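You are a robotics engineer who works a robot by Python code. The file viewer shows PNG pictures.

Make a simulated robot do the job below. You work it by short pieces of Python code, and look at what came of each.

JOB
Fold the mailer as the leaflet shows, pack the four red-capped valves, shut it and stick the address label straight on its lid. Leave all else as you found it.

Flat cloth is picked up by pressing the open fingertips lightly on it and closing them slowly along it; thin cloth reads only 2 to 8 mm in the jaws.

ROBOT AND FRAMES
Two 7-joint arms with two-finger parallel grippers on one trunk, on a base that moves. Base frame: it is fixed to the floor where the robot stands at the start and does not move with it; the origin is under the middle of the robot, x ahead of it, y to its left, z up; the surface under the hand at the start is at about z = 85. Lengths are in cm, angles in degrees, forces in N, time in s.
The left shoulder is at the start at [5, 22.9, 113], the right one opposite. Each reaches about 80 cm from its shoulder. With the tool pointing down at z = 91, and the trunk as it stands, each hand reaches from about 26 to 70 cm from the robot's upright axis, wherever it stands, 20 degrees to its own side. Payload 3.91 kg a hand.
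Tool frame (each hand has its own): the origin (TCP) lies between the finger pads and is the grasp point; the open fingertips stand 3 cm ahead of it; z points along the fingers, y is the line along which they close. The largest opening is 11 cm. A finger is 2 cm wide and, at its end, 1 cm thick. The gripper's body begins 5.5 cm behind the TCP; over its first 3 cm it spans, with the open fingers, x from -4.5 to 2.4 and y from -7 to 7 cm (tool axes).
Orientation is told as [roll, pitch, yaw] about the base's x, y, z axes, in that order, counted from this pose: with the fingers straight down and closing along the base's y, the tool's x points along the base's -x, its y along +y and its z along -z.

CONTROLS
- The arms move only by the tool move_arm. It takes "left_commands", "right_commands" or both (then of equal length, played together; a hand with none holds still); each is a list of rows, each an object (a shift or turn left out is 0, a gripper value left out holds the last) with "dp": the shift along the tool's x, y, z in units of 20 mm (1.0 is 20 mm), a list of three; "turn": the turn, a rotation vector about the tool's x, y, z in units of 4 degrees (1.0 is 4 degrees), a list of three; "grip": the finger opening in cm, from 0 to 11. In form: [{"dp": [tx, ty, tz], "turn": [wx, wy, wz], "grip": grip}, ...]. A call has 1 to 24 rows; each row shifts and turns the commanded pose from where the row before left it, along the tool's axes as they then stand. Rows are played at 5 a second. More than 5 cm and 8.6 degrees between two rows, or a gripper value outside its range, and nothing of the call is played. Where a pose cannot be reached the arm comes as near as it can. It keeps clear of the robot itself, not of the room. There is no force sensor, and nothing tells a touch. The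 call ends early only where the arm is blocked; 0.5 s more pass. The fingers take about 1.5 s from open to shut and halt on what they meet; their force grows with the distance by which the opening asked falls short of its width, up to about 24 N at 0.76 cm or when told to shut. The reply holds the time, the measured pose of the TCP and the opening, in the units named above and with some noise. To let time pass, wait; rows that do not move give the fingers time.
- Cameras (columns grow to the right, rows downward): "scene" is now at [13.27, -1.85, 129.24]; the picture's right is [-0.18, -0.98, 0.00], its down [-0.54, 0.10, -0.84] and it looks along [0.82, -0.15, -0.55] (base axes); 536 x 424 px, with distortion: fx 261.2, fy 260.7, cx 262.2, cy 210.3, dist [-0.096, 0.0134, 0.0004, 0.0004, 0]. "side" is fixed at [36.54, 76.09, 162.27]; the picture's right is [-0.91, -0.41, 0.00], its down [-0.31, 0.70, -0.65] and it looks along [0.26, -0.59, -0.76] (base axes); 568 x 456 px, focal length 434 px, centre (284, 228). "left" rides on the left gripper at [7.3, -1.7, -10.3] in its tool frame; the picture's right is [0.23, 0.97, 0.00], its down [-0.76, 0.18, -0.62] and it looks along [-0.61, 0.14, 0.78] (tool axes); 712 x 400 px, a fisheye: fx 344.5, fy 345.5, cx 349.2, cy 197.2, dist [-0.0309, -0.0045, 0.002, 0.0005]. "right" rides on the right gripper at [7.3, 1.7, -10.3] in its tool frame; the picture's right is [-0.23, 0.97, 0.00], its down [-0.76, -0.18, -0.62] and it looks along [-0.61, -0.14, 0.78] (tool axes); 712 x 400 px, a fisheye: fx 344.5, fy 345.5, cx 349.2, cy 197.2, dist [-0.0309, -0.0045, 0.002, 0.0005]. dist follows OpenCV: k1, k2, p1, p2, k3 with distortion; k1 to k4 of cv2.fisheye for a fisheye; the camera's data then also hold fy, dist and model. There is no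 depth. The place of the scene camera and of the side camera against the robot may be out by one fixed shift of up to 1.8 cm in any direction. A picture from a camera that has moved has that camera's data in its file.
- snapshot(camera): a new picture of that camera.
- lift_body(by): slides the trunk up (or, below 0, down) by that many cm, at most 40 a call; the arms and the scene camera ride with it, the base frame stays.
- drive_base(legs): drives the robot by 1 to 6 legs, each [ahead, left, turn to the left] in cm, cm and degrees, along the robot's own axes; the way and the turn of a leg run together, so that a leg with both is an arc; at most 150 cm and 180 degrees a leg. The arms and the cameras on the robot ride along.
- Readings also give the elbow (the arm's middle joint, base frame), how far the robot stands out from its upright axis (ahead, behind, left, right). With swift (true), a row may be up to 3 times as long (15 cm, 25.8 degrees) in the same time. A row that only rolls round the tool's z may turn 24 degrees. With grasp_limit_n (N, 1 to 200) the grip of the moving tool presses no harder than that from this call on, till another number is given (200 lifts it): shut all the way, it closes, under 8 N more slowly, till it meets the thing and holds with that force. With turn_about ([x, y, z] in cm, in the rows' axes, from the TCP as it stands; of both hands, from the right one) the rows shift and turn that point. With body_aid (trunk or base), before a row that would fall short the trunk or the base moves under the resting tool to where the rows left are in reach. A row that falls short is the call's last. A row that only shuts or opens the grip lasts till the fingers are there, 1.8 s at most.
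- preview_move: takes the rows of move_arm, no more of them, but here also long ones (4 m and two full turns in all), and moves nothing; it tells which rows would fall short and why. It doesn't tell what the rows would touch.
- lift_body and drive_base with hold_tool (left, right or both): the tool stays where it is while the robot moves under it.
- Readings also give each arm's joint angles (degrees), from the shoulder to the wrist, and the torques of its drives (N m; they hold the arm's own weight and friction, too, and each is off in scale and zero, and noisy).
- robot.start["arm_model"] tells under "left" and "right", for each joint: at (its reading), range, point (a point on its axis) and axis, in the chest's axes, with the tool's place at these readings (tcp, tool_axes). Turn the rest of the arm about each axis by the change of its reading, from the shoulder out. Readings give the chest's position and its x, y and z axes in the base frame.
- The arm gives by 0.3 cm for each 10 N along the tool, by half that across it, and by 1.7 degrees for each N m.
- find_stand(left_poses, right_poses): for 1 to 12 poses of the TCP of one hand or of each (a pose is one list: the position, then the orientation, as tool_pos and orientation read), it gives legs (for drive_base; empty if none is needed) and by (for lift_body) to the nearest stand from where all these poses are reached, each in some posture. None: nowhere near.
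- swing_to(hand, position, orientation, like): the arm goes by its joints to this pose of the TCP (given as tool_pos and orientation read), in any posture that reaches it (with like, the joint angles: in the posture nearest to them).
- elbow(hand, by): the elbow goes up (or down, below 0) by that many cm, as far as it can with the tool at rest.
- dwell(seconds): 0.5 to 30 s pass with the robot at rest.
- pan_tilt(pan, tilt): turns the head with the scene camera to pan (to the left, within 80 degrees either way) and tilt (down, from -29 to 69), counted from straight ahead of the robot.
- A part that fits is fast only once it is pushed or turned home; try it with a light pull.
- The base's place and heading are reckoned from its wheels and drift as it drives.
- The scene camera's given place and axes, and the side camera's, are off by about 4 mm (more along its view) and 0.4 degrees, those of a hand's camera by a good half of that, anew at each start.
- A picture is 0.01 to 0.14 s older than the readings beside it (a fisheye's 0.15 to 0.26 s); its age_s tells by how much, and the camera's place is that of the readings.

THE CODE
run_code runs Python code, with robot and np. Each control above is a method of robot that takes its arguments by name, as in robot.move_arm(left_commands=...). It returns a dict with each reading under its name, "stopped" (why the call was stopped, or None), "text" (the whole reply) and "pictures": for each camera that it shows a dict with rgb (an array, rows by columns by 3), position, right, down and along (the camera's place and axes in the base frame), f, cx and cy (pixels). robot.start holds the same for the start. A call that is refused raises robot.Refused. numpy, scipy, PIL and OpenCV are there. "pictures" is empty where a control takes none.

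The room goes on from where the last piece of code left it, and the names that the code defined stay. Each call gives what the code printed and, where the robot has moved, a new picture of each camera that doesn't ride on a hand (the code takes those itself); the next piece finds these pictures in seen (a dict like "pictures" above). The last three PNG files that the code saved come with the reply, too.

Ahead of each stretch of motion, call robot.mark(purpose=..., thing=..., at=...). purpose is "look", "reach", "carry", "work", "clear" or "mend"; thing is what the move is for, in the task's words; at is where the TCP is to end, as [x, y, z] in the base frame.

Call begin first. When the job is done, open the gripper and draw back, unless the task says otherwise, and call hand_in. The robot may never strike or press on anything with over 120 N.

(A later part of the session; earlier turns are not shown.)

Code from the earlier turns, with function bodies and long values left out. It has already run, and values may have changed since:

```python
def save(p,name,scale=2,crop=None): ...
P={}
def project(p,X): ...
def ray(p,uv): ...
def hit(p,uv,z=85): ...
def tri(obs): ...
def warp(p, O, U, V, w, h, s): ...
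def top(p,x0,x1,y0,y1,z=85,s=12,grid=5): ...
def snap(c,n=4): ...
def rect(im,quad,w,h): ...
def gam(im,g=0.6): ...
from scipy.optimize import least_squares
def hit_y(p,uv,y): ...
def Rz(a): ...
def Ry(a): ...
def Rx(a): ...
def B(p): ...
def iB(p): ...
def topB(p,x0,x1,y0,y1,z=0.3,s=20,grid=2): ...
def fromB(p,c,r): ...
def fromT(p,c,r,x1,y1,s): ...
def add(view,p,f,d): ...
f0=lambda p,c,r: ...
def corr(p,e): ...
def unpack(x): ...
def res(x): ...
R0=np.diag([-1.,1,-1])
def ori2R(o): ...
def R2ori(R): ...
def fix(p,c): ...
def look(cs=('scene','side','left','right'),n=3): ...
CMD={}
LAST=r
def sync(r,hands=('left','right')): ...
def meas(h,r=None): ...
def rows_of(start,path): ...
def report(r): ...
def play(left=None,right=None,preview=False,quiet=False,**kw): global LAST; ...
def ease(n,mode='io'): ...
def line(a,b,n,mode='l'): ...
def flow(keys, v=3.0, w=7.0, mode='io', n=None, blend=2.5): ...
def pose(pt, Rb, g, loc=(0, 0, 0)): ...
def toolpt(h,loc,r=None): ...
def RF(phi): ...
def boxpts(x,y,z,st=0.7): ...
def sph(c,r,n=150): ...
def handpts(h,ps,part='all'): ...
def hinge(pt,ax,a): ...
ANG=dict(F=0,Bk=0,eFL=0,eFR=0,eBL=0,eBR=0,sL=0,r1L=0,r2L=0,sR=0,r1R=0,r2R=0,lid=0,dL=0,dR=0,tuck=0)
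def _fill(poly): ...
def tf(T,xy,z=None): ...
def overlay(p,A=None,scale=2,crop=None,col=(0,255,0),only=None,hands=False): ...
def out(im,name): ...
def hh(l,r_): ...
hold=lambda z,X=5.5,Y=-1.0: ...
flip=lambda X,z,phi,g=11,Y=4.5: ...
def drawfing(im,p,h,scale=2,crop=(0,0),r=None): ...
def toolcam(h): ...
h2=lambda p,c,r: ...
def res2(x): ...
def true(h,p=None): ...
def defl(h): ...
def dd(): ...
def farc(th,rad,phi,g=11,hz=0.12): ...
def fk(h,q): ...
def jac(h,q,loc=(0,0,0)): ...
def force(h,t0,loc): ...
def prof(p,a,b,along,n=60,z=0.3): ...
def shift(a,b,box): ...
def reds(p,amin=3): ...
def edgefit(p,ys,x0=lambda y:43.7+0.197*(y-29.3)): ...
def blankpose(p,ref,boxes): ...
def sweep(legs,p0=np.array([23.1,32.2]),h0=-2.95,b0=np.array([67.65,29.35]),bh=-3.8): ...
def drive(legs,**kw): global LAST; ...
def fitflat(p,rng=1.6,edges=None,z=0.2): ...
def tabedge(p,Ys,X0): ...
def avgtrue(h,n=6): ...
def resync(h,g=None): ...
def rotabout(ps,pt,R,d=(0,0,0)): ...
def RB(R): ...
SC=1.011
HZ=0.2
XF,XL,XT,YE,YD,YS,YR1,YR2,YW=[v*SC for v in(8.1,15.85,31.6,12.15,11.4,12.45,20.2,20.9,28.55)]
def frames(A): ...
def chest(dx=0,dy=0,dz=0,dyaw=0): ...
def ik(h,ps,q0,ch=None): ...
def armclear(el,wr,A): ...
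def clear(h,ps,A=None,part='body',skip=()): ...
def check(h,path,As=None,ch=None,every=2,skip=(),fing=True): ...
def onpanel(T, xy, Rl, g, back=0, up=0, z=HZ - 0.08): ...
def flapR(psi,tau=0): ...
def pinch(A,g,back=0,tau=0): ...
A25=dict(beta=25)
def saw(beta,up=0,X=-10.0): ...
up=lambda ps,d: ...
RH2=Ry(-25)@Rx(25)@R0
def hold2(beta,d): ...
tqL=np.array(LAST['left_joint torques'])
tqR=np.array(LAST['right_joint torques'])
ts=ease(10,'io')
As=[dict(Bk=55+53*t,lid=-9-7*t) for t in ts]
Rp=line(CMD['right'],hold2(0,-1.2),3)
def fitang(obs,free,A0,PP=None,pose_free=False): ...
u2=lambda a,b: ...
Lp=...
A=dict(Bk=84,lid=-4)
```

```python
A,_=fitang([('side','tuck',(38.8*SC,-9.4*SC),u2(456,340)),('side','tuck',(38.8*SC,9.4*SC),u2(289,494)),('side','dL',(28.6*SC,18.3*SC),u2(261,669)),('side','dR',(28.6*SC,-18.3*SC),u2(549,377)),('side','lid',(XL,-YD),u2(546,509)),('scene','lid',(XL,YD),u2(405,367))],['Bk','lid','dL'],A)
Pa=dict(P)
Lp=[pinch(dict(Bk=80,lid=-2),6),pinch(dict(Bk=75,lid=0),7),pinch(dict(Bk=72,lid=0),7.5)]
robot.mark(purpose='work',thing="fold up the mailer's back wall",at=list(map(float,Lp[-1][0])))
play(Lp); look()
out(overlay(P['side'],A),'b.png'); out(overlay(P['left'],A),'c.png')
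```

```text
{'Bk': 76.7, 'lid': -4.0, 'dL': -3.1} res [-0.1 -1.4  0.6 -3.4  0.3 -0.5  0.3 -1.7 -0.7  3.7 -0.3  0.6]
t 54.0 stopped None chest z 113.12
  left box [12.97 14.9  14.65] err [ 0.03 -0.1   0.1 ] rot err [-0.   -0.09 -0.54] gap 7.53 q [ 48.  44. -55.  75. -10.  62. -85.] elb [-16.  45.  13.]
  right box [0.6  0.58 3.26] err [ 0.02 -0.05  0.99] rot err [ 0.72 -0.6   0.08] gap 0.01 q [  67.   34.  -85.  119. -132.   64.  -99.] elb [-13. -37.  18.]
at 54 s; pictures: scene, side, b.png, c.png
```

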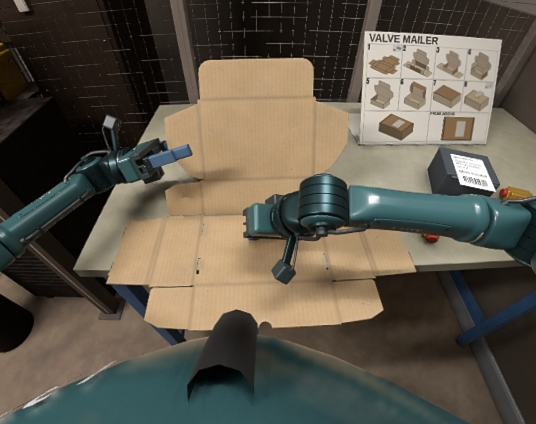

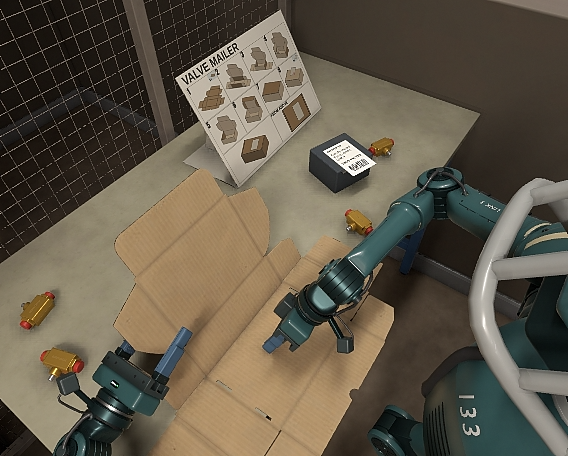

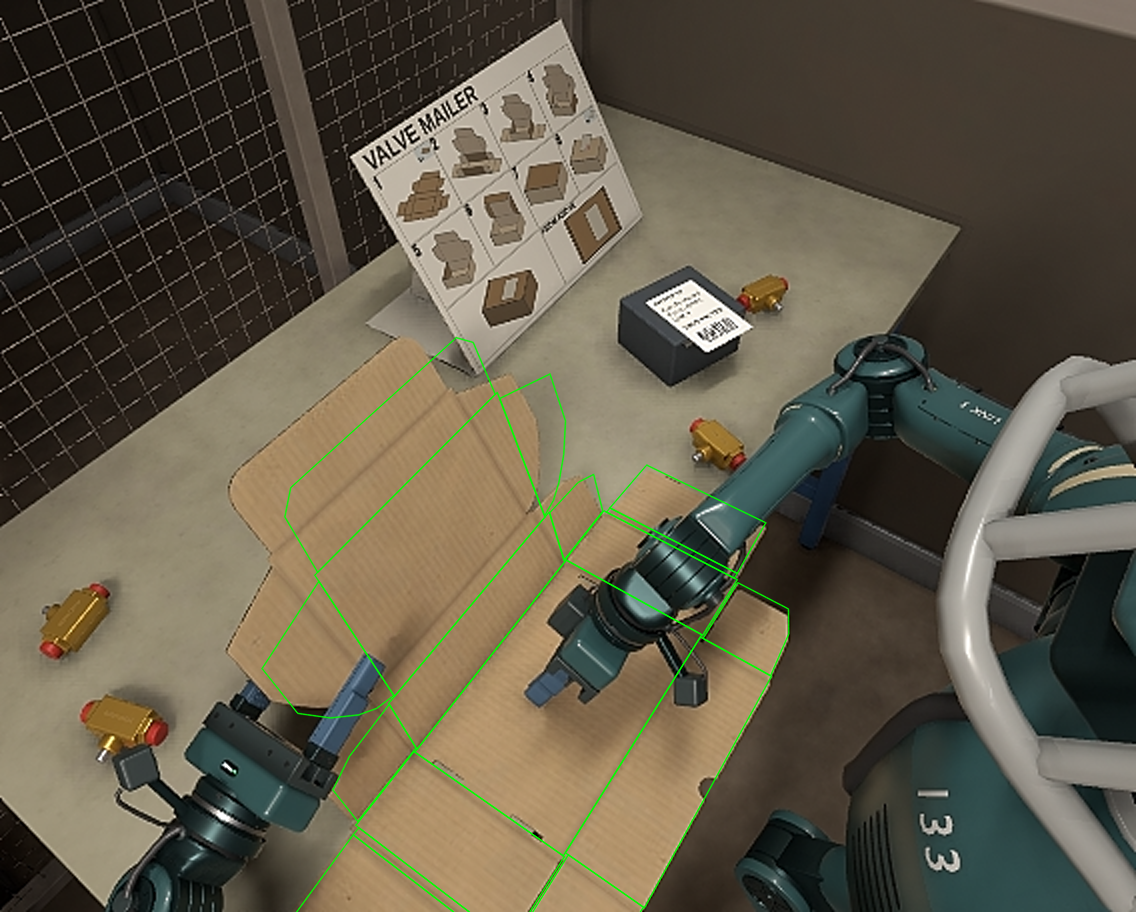

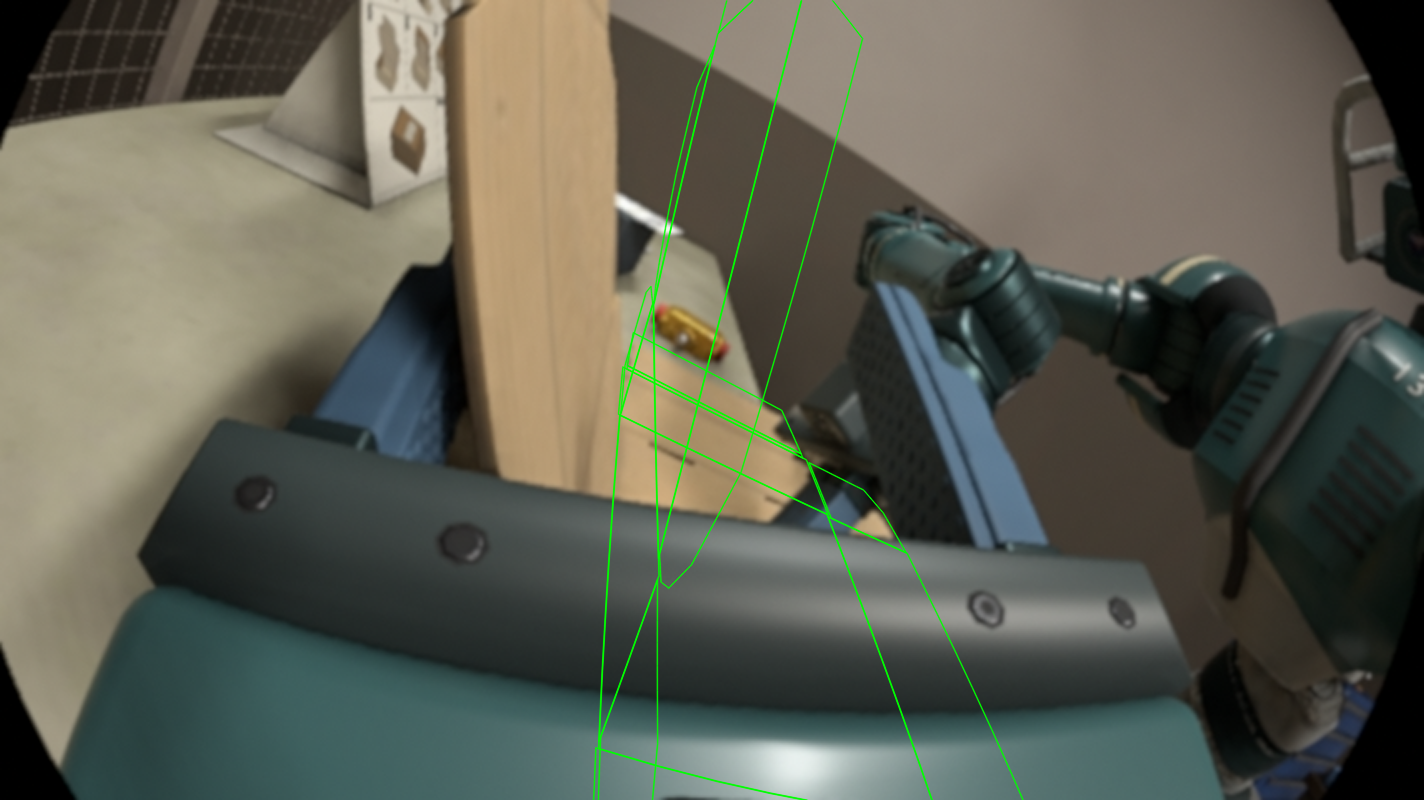

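```python
A,_=fitang([('side','tuck',(38.8*SC,-9.4*SC),u2(396,338)),('side','tuck',(38.8*SC,9.4*SC),u2(234,478)),('side','dL',(28.6*SC,18.3*SC),u2(226,651)),('side','dR',(28.6*SC,-18.3*SC),u2(512,374)),('side','lid',(XL,-YD),u2(529,505)),('left','dL',(28.6*SC,18.3*SC),u2(452,14))],['Bk','lid'],dict(Bk=62,lid=0))
T=frames(A); Ti=np.linalg.inv(T['lid'])
g=LAST['left_finger_gap']
for loc in[(1,-g/2,3),(-1,-g/2,3),(1,-g/2,-3),(-1,-g/2,-3)]: print(tf(Ti,[toolpt('left',loc)]))
out(overlay(P['side'],A),'b.png'); out(overlay(P['left'],A),'c.png');out(overlay(P['right'],A),'a.png')
```

```text
{'Bk': 70.3, 'lid': -16.8} res [-2.  -0.5 -1.8 -1.8  1.6  0.7 -0.3 -1.2  4.4  4.7  0.  -0.5]
[[25.82 12.22 -0.3 ]]
[[23.99 11.71 -0.91]]
[[24.38 18.02 -0.84]]
[[22.55 17.51 -1.45]]
at 54 s; pictures: b.png, c.png, a.png
```

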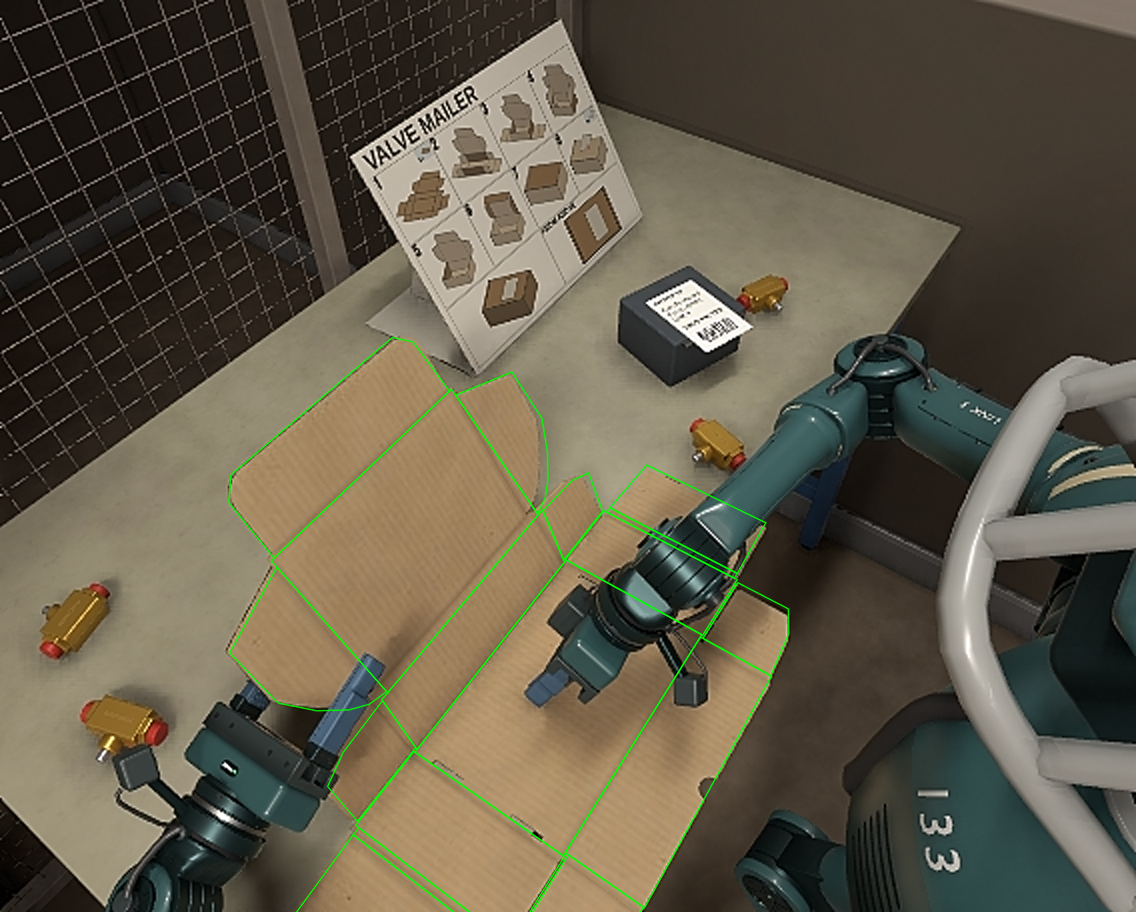

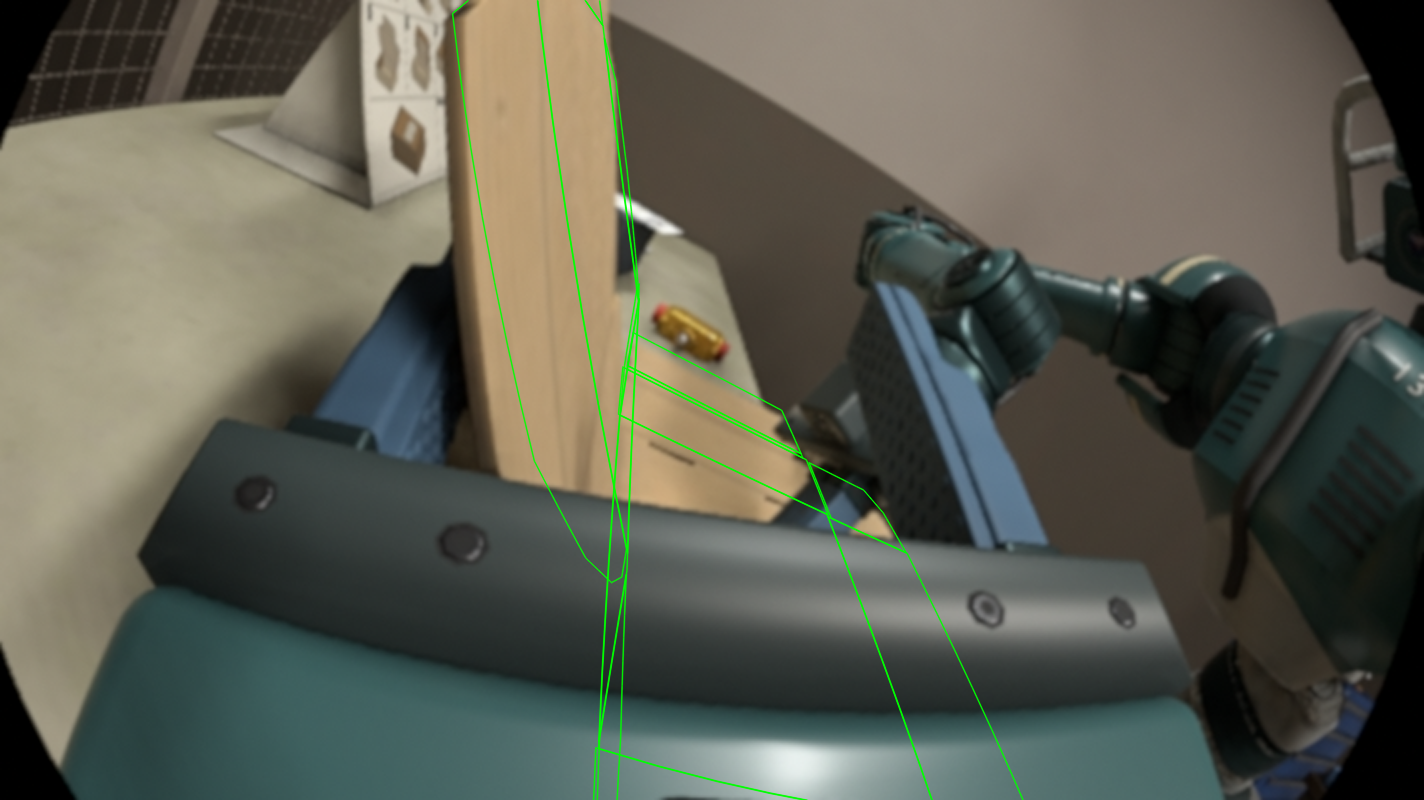

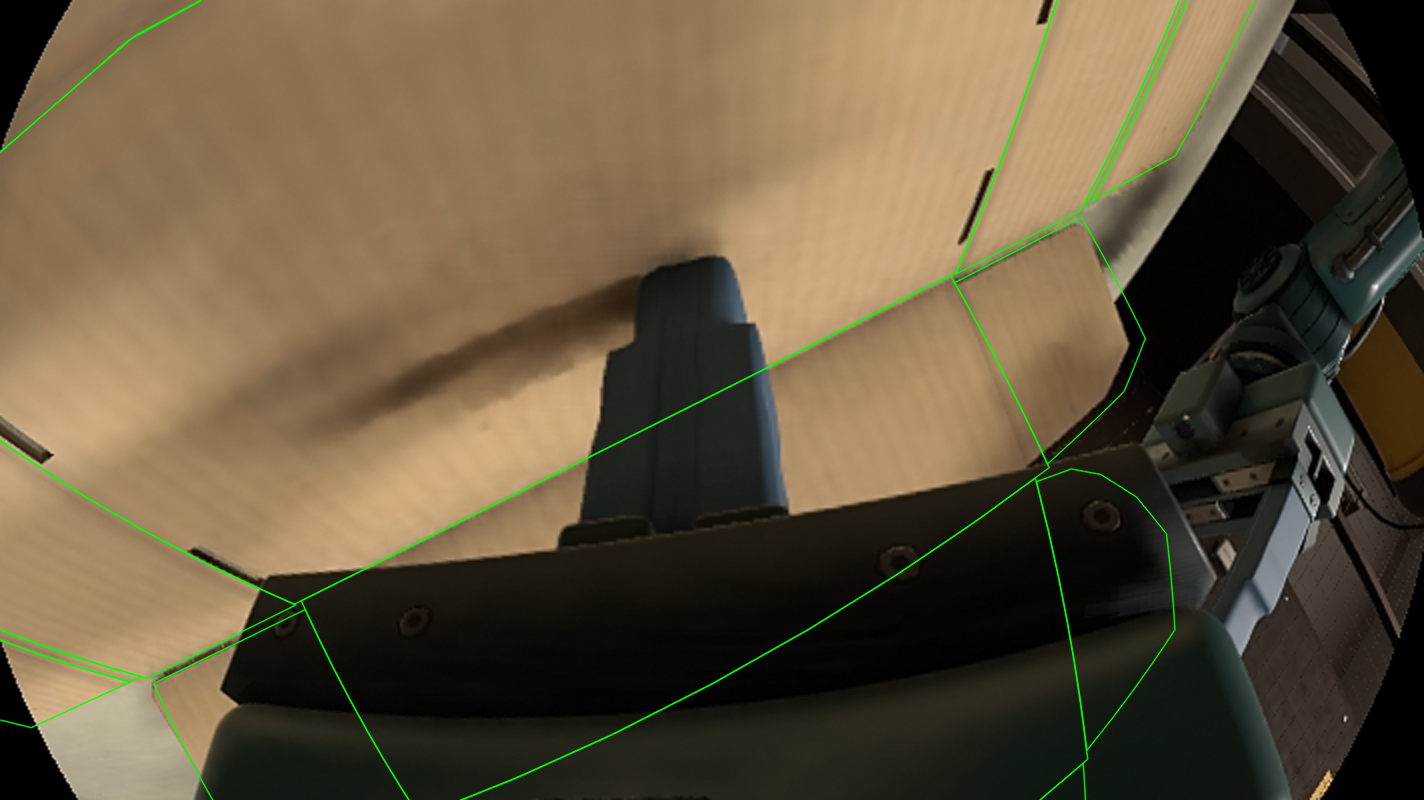

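```python
A,_=fitang([('side','tuck',(38.8*SC,-9.4*SC),u2(396,338)),('side','dL',(28.6*SC,18.3*SC),u2(226,651)),('side','dR',(28.6*SC,-18.3*SC),u2(512,374)),('right','eBL',(14.1*SC,19.9*SC),u2(1129,343)),('right','Bk',(XL-.1,YE),u2(1031,463))],['Bk','lid'],dict(Bk=62,lid=0))
Pa=dict(P)
Lp=[pinch(dict(Bk=69,lid=-2),8.8),pinch(dict(Bk=65,lid=-4),10),pinch(dict(Bk=63,lid=-5),10.8)]
print(clear('left',Lp[-1],dict(Bk=45,lid=-5)))
robot.mark(purpose='work',thing="fold up the mailer's back wall",at=list(map(float,Lp[-1][0])))
play(Lp); look()
out(overlay(P['side'],A),'b.png'); out(overlay(P['left'],A,only=[]),'c.png');out(overlay(P['right'],A),'a.png')
```

```text
{'Bk': 61.9, 'lid': -3.5} res [-0.  -2.   0.7 -0.2 -0.9 -2.1  1.1 -0.5 -0.7  1.5]
dL 1.9 tab 3.7
t 55.1 stopped None chest z 113.12
  left box [15.49 15.13 13.42] err [-0.18  0.13  0.11] rot err [ 0.21  0.22 -0.47] gap 10.79 q [ 51.  42. -58.  70.  -9.  61. -72.] elb [-15.  44.  14.]
  right box [0.6  0.58 3.26] err [ 0.02 -0.05  0.99] rot err [ 0.72 -0.6   0.08] gap 0.01 q [  67.   34.  -85.  119. -132.   64.  -99.] elb [-13. -37.  18.]
at 55 s; pictures: scene, side, b.png, c.png, a.png
```

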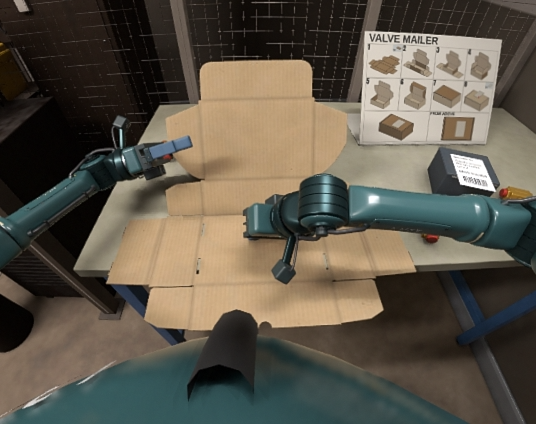

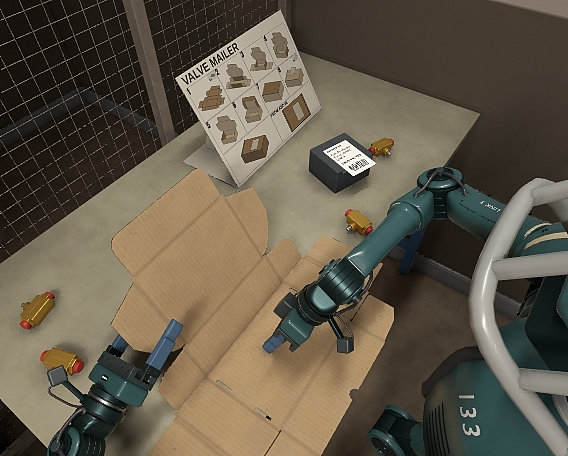

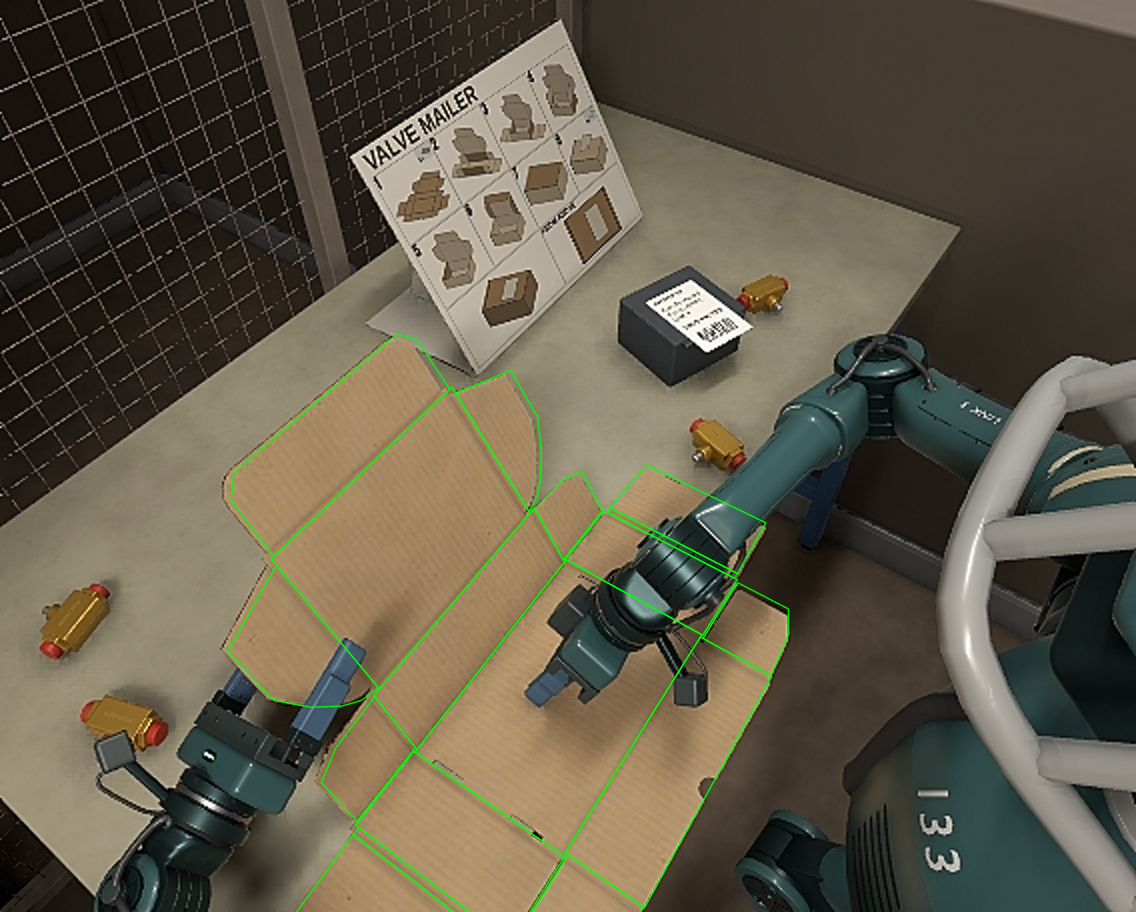

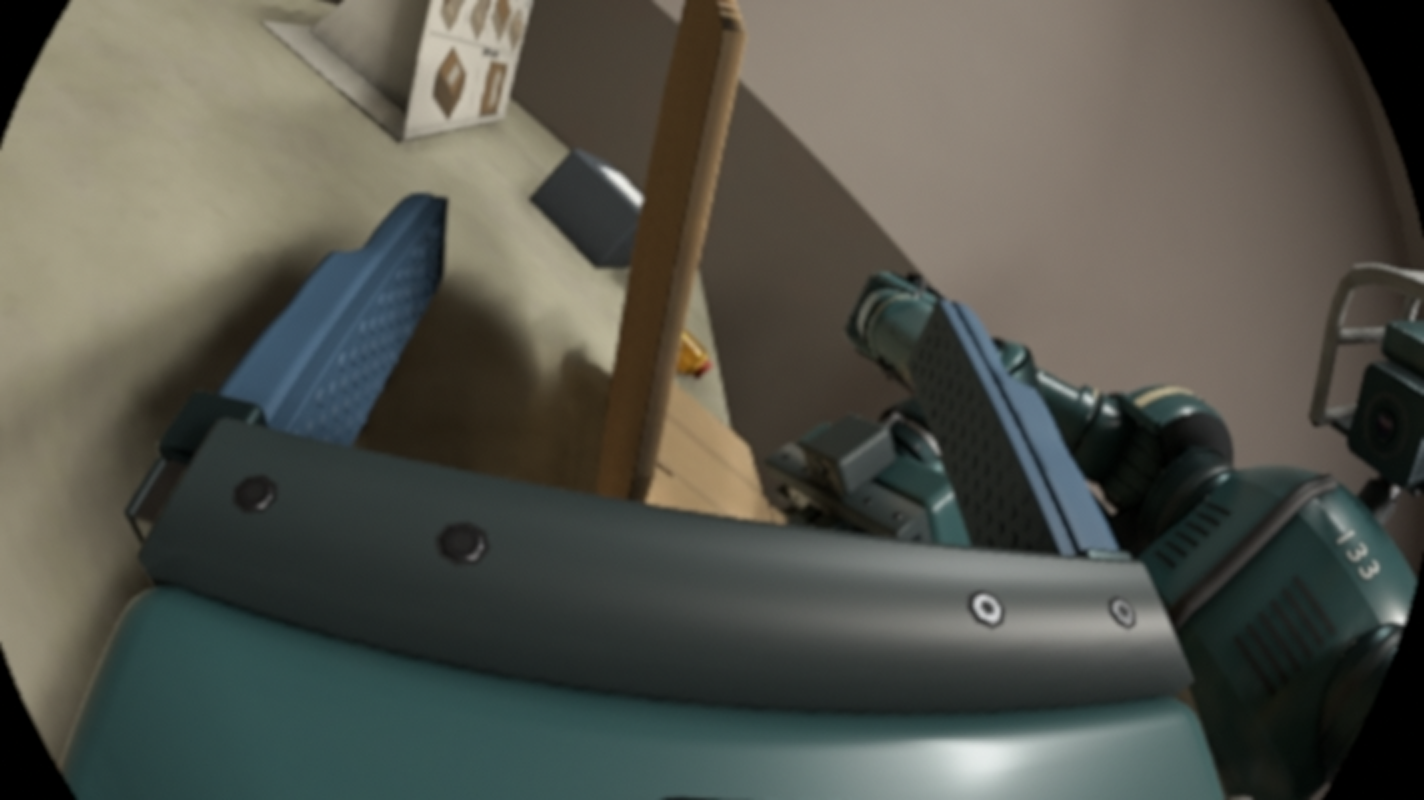

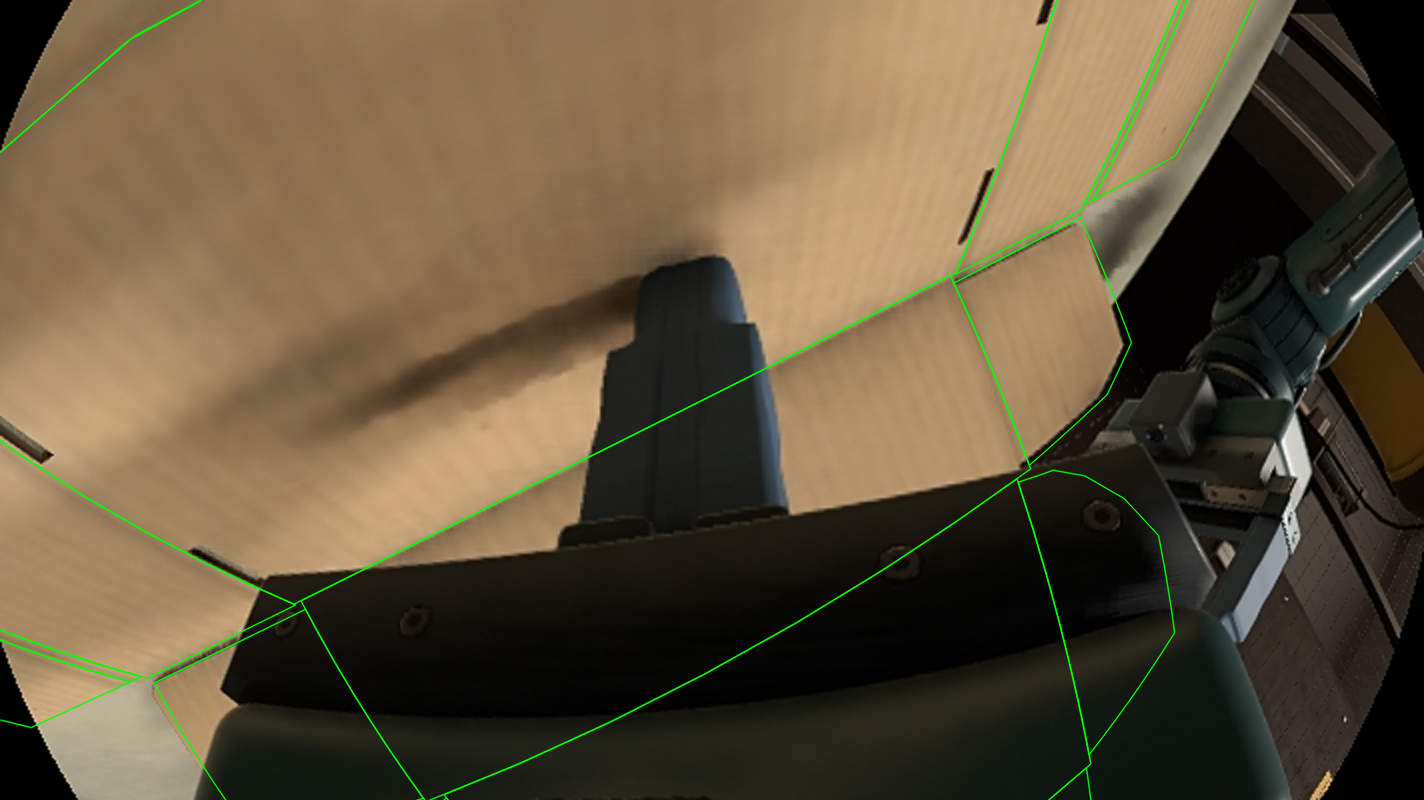

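```python
best=[]
for yaw in(0,-30,-60,-90,-120):
  for ro in(0,15,30,45):
    for pi in(-25,-35,-45):
        Rh=Ry(pi)@Rx(ro)@Rz(yaw)@R0
        tipc=np.array([(a,b,3) for a in(-1,1) for b in(-1,1)]); loc=tipc[np.argmin((tipc@Rh.T)[:,2])]
        H=pose([-1.5,1,.2],Rh,0,loc); T=frames(dict(Bk=132,lid=-8)); Hp=handpts('right',H,'body')
        # signed: in front of wall and lid planes
        dl=tf(np.linalg.inv(T['lid']),Hp); dw=tf(np.linalg.inv(T['Bk']),Hp)
        m=np.where(dl[:,0]>XL,dl[:,2],dw[:,2]).min()
        best.append((round(min(m,Hp[:,2].min()),1),round(m,1),round(Hp[:,2].min(),1),yaw,ro,pi))
for b in sorted(best,reverse=True)[:12]: print(b)
for b in sorted([b for b in best if b[3]==0],reverse=True)[:5]: print(b)
```

```text
(np.float64(2.6), np.float64(3.1), np.float64(2.6), 0, 15, -45)
(np.float64(2.4), np.float64(3.4), np.float64(2.4), 0, 0, -45)
(np.float64(2.0), np.float64(2.7), np.float64(2.0), 0, 30, -45)
(np.float64(1.9), np.float64(1.9), np.float64(2.7), -90, 0, -45)
(np.float64(1.7), np.float64(1.7), np.float64(1.8), -90, 15, -45)
(np.float64(1.1), np.float64(1.1), np.float64(5.1), 0, 15, -35)
(np.float64(1.1), np.float64(1.1), np.float64(5.0), 0, 0, -35)
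(np.float64(1.0), np.float64(1.0), np.float64(3.4), 0, 30, -35)
(np.float64(1.0), np.float64(1.0), np.float64(1.4), 0, 45, -35)
(np.float64(0.9), np.float64(2.2), np.float64(0.9), 0, 45, -45)
(np.float64(0.8), np.float64(0.8), np.float64(2.7), -30, 15, -45)
(np.float64(0.8), np.float64(0.8), np.float64(1.5), -30, 30, -45)
(np.float64(2.6), np.float64(3.1), np.float64(2.6), 0, 15, -45)
(np.float64(2.4), np.float64(3.4), np.float64(2.4), 0, 0, -45)
(np.float64(2.0), np.float64(2.7), np.float64(2.0), 0, 30, -45)
(np.float64(1.1), np.float64(1.1), np.float64(5.1), 0, 15, -35)
(np.float64(1.1), np.float64(1.1), np.float64(5.0), 0, 0, -35)
at 55 s; pictures: none, as the robot has not moved
```

```python
RH3=Ry(-42)@Rx(18)@R0
hold3=lambda d: pose([-1.0,1.0,HZ+d],RH3,0,(1,-1,3))
A=dict(Bk=59.5,lid=-2.5)
Lp=line(CMD['left'],pinch(A,1.0),7)+[pinch(A,0)]
Rp=flow([CMD['right'],hold2(0,0.9),hold3(0.9),hold3(-1.05)],v=1.5,n=8,blend=.5)
ts=ease(13,'io'); As=[dict(Bk=59.5+74*t,lid=-2.5-16*t) for t in ts]
Ls=[pinch(a,0) for a in As]
print(clear('left',Ls[-1],dict(Bk=128,lid=-8)),hh(Ls[-1],Rp[-1]),clear('right',Rp[-1],dict(Bk=131,lid=-6)))
r=play(Lp+Ls,Rp,preview=True)
```

```text
dL 2.1 tab 2.6 7.5 F 2.1 tab 3.2
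every row is in reach
at 55 s; pictures: scene, side
```

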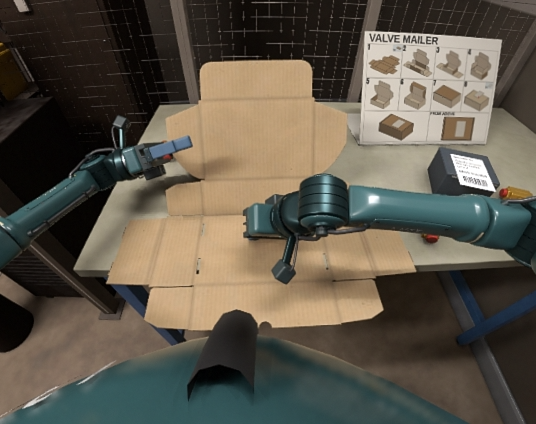

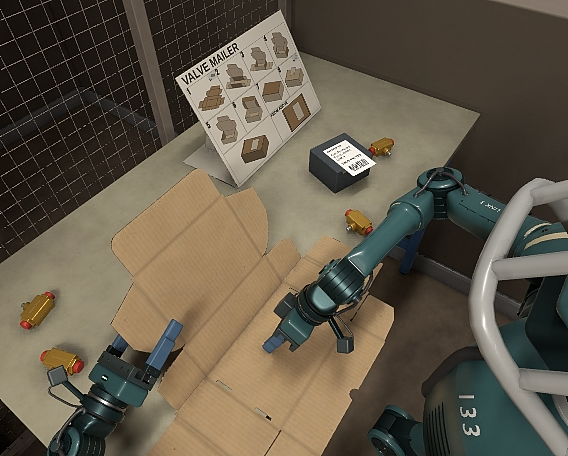

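```python
robot.mark(purpose='work',thing="fold up the mailer's back wall",at=list(map(float,Ls[-1][0])))
play(Lp,Rp); play(Ls); dd(); look()
A=dict(Bk=128,lid=-8)
out(overlay(P['side'],A),'b.png'); out(overlay(P['scene'],A),'c.png');out(overlay(P['right'],A),'a.png')
```

```text
t 56.9 stopped None chest z 113.16
  left box [16.2  15.05 13.03] err [0.   0.05 0.02] rot err [0.13 0.18 0.01] gap 0.27 q [ 51.  41. -59.  68.  -9.  62. -72.] elb [-14.  43.  14.]
  right box [-2.43  1.08  3.08] err [-0.06  0.06  0.91] rot err [ 0.51 -1.    0.01] gap 0.01 q [  64.   29.  -93.  129. -162.   78.  -86.] elb [-12. -35.  16.]
t 59.7 stopped None chest z 113.09
  left box [-0.33 15.18 12.98] err [-0.13  0.18  0.47] rot err [-0.25 -1.37  0.42] gap 0.3 q [  27.   54.  -43.   99.  -16.   64. -128.] elb [-23.  49.  12.]
  right box [-2.44  1.09  3.07] err [-0.07  0.06  0.9 ] rot err [ 0.51 -1.3   0.01] gap 0.01 q [  64.   29.  -93.  129. -162.   79.  -86.] elb [-12. -35.  16.]
left defl [ 0.05 -0.    0.46] [-0.35 -1.27  0.23] tq [4.0, 6.55, 1.69, 2.01, -0.46, -0.24, 0.42]
right defl [-0.08 -0.01  0.79] [ 0.61 -1.45  0.23] tq [3.74, 0.15, -1.99, 1.14, 2.06, -0.11, -0.02]
at 60 s; pictures: scene, side, b.png, c.png, a.png
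```

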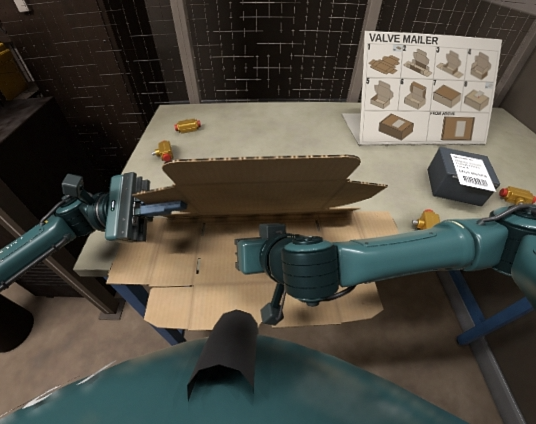

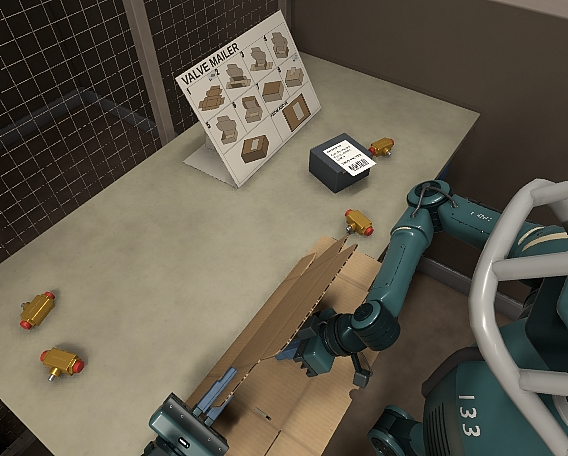

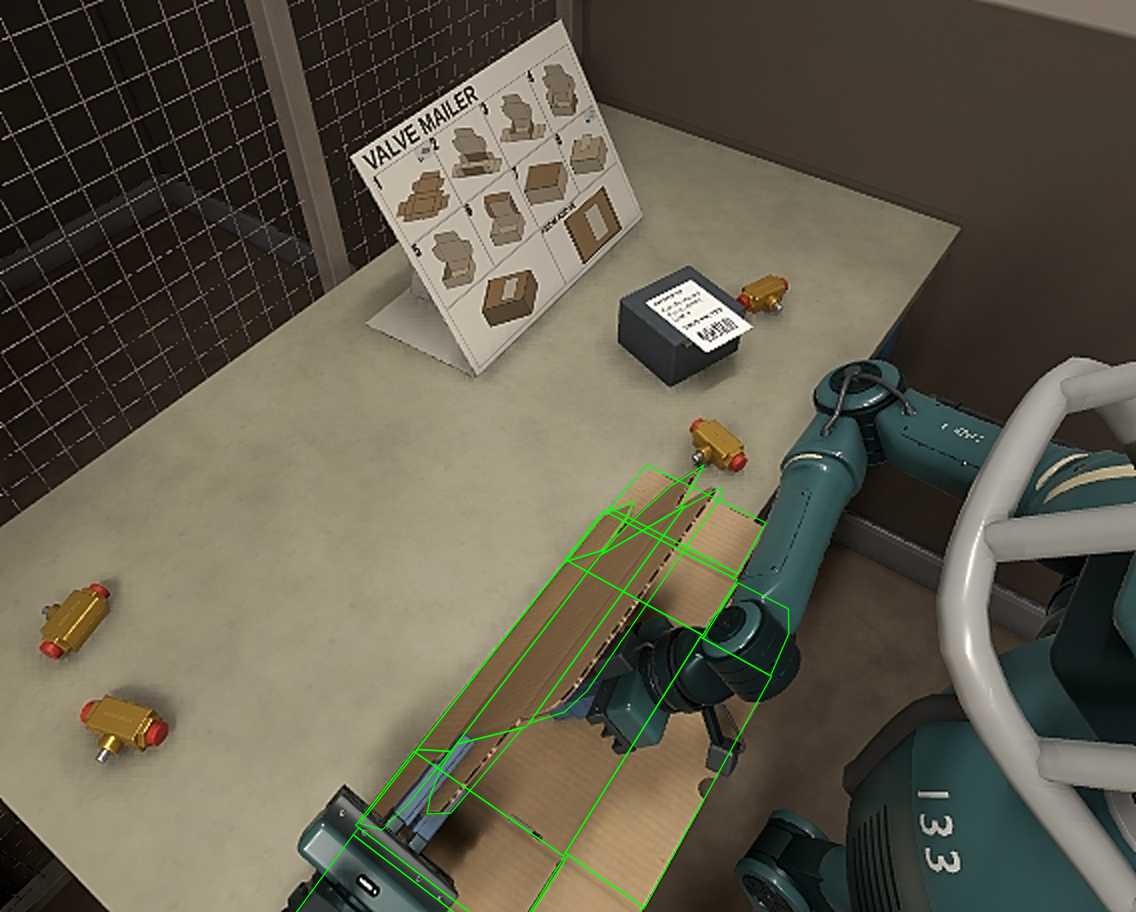

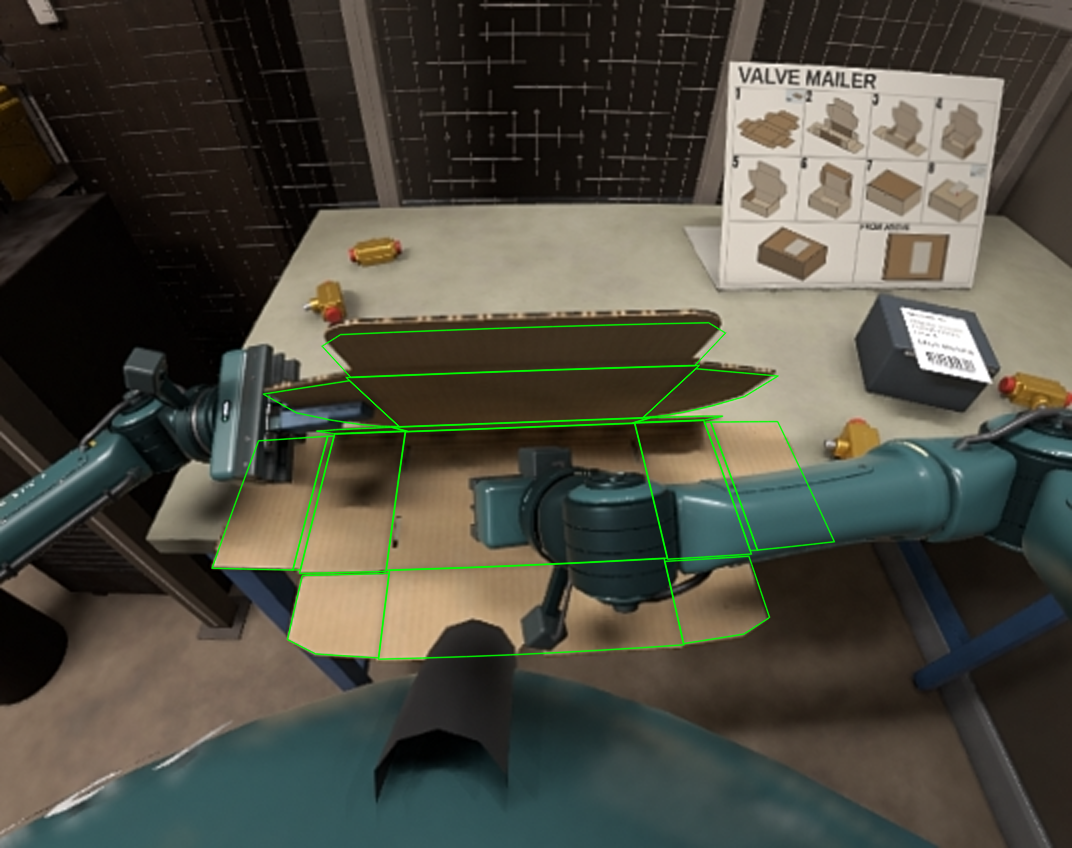

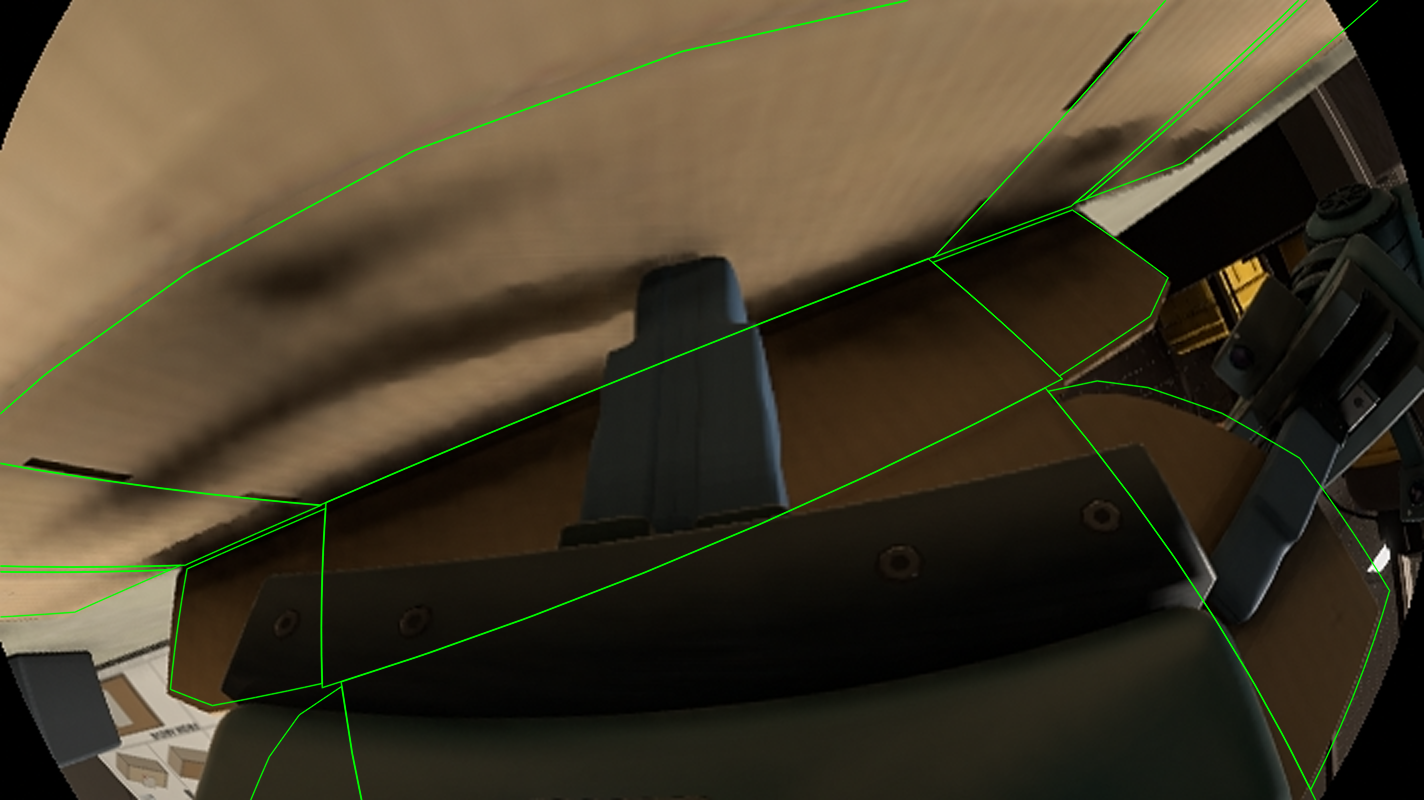

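```python
ts=ease(8,'io'); Ls=[pinch(dict(Bk=133.5-53*t,lid=-18.5+17*t),max(0,8*(t-.25)/.75)) for t in ts]
robot.mark(purpose='work',thing="fold up the mailer's back wall",at=list(map(float,Ls[-1][0])))
play(Ls); look()
A=dict(Bk=84,lid=-1)
out(overlay(P['side'],A),'b.png'); out(overlay(P['left'],A),'c.png');out(overlay(P['right'],A),'a.png')
```

```text
t 61.8 stopped None chest z 113.18
  left box [10.96 14.95 15.06] err [ 0.01 -0.05  0.01] rot err [-0.02  0.09 -0.22] gap 7.96 q [ 45.  46. -53.  80. -10.  62. -91.] elb [-17.  46.  13.]
  right box [-2.44  1.09  3.07] err [-0.07  0.06  0.9 ] rot err [ 0.58 -1.2   0.08] gap 0.01 q [  64.   29.  -93.  129. -162.   79.  -86.] elb [-12. -35.  16.]
at 62 s; pictures: scene, side, b.png, c.png, a.png
```

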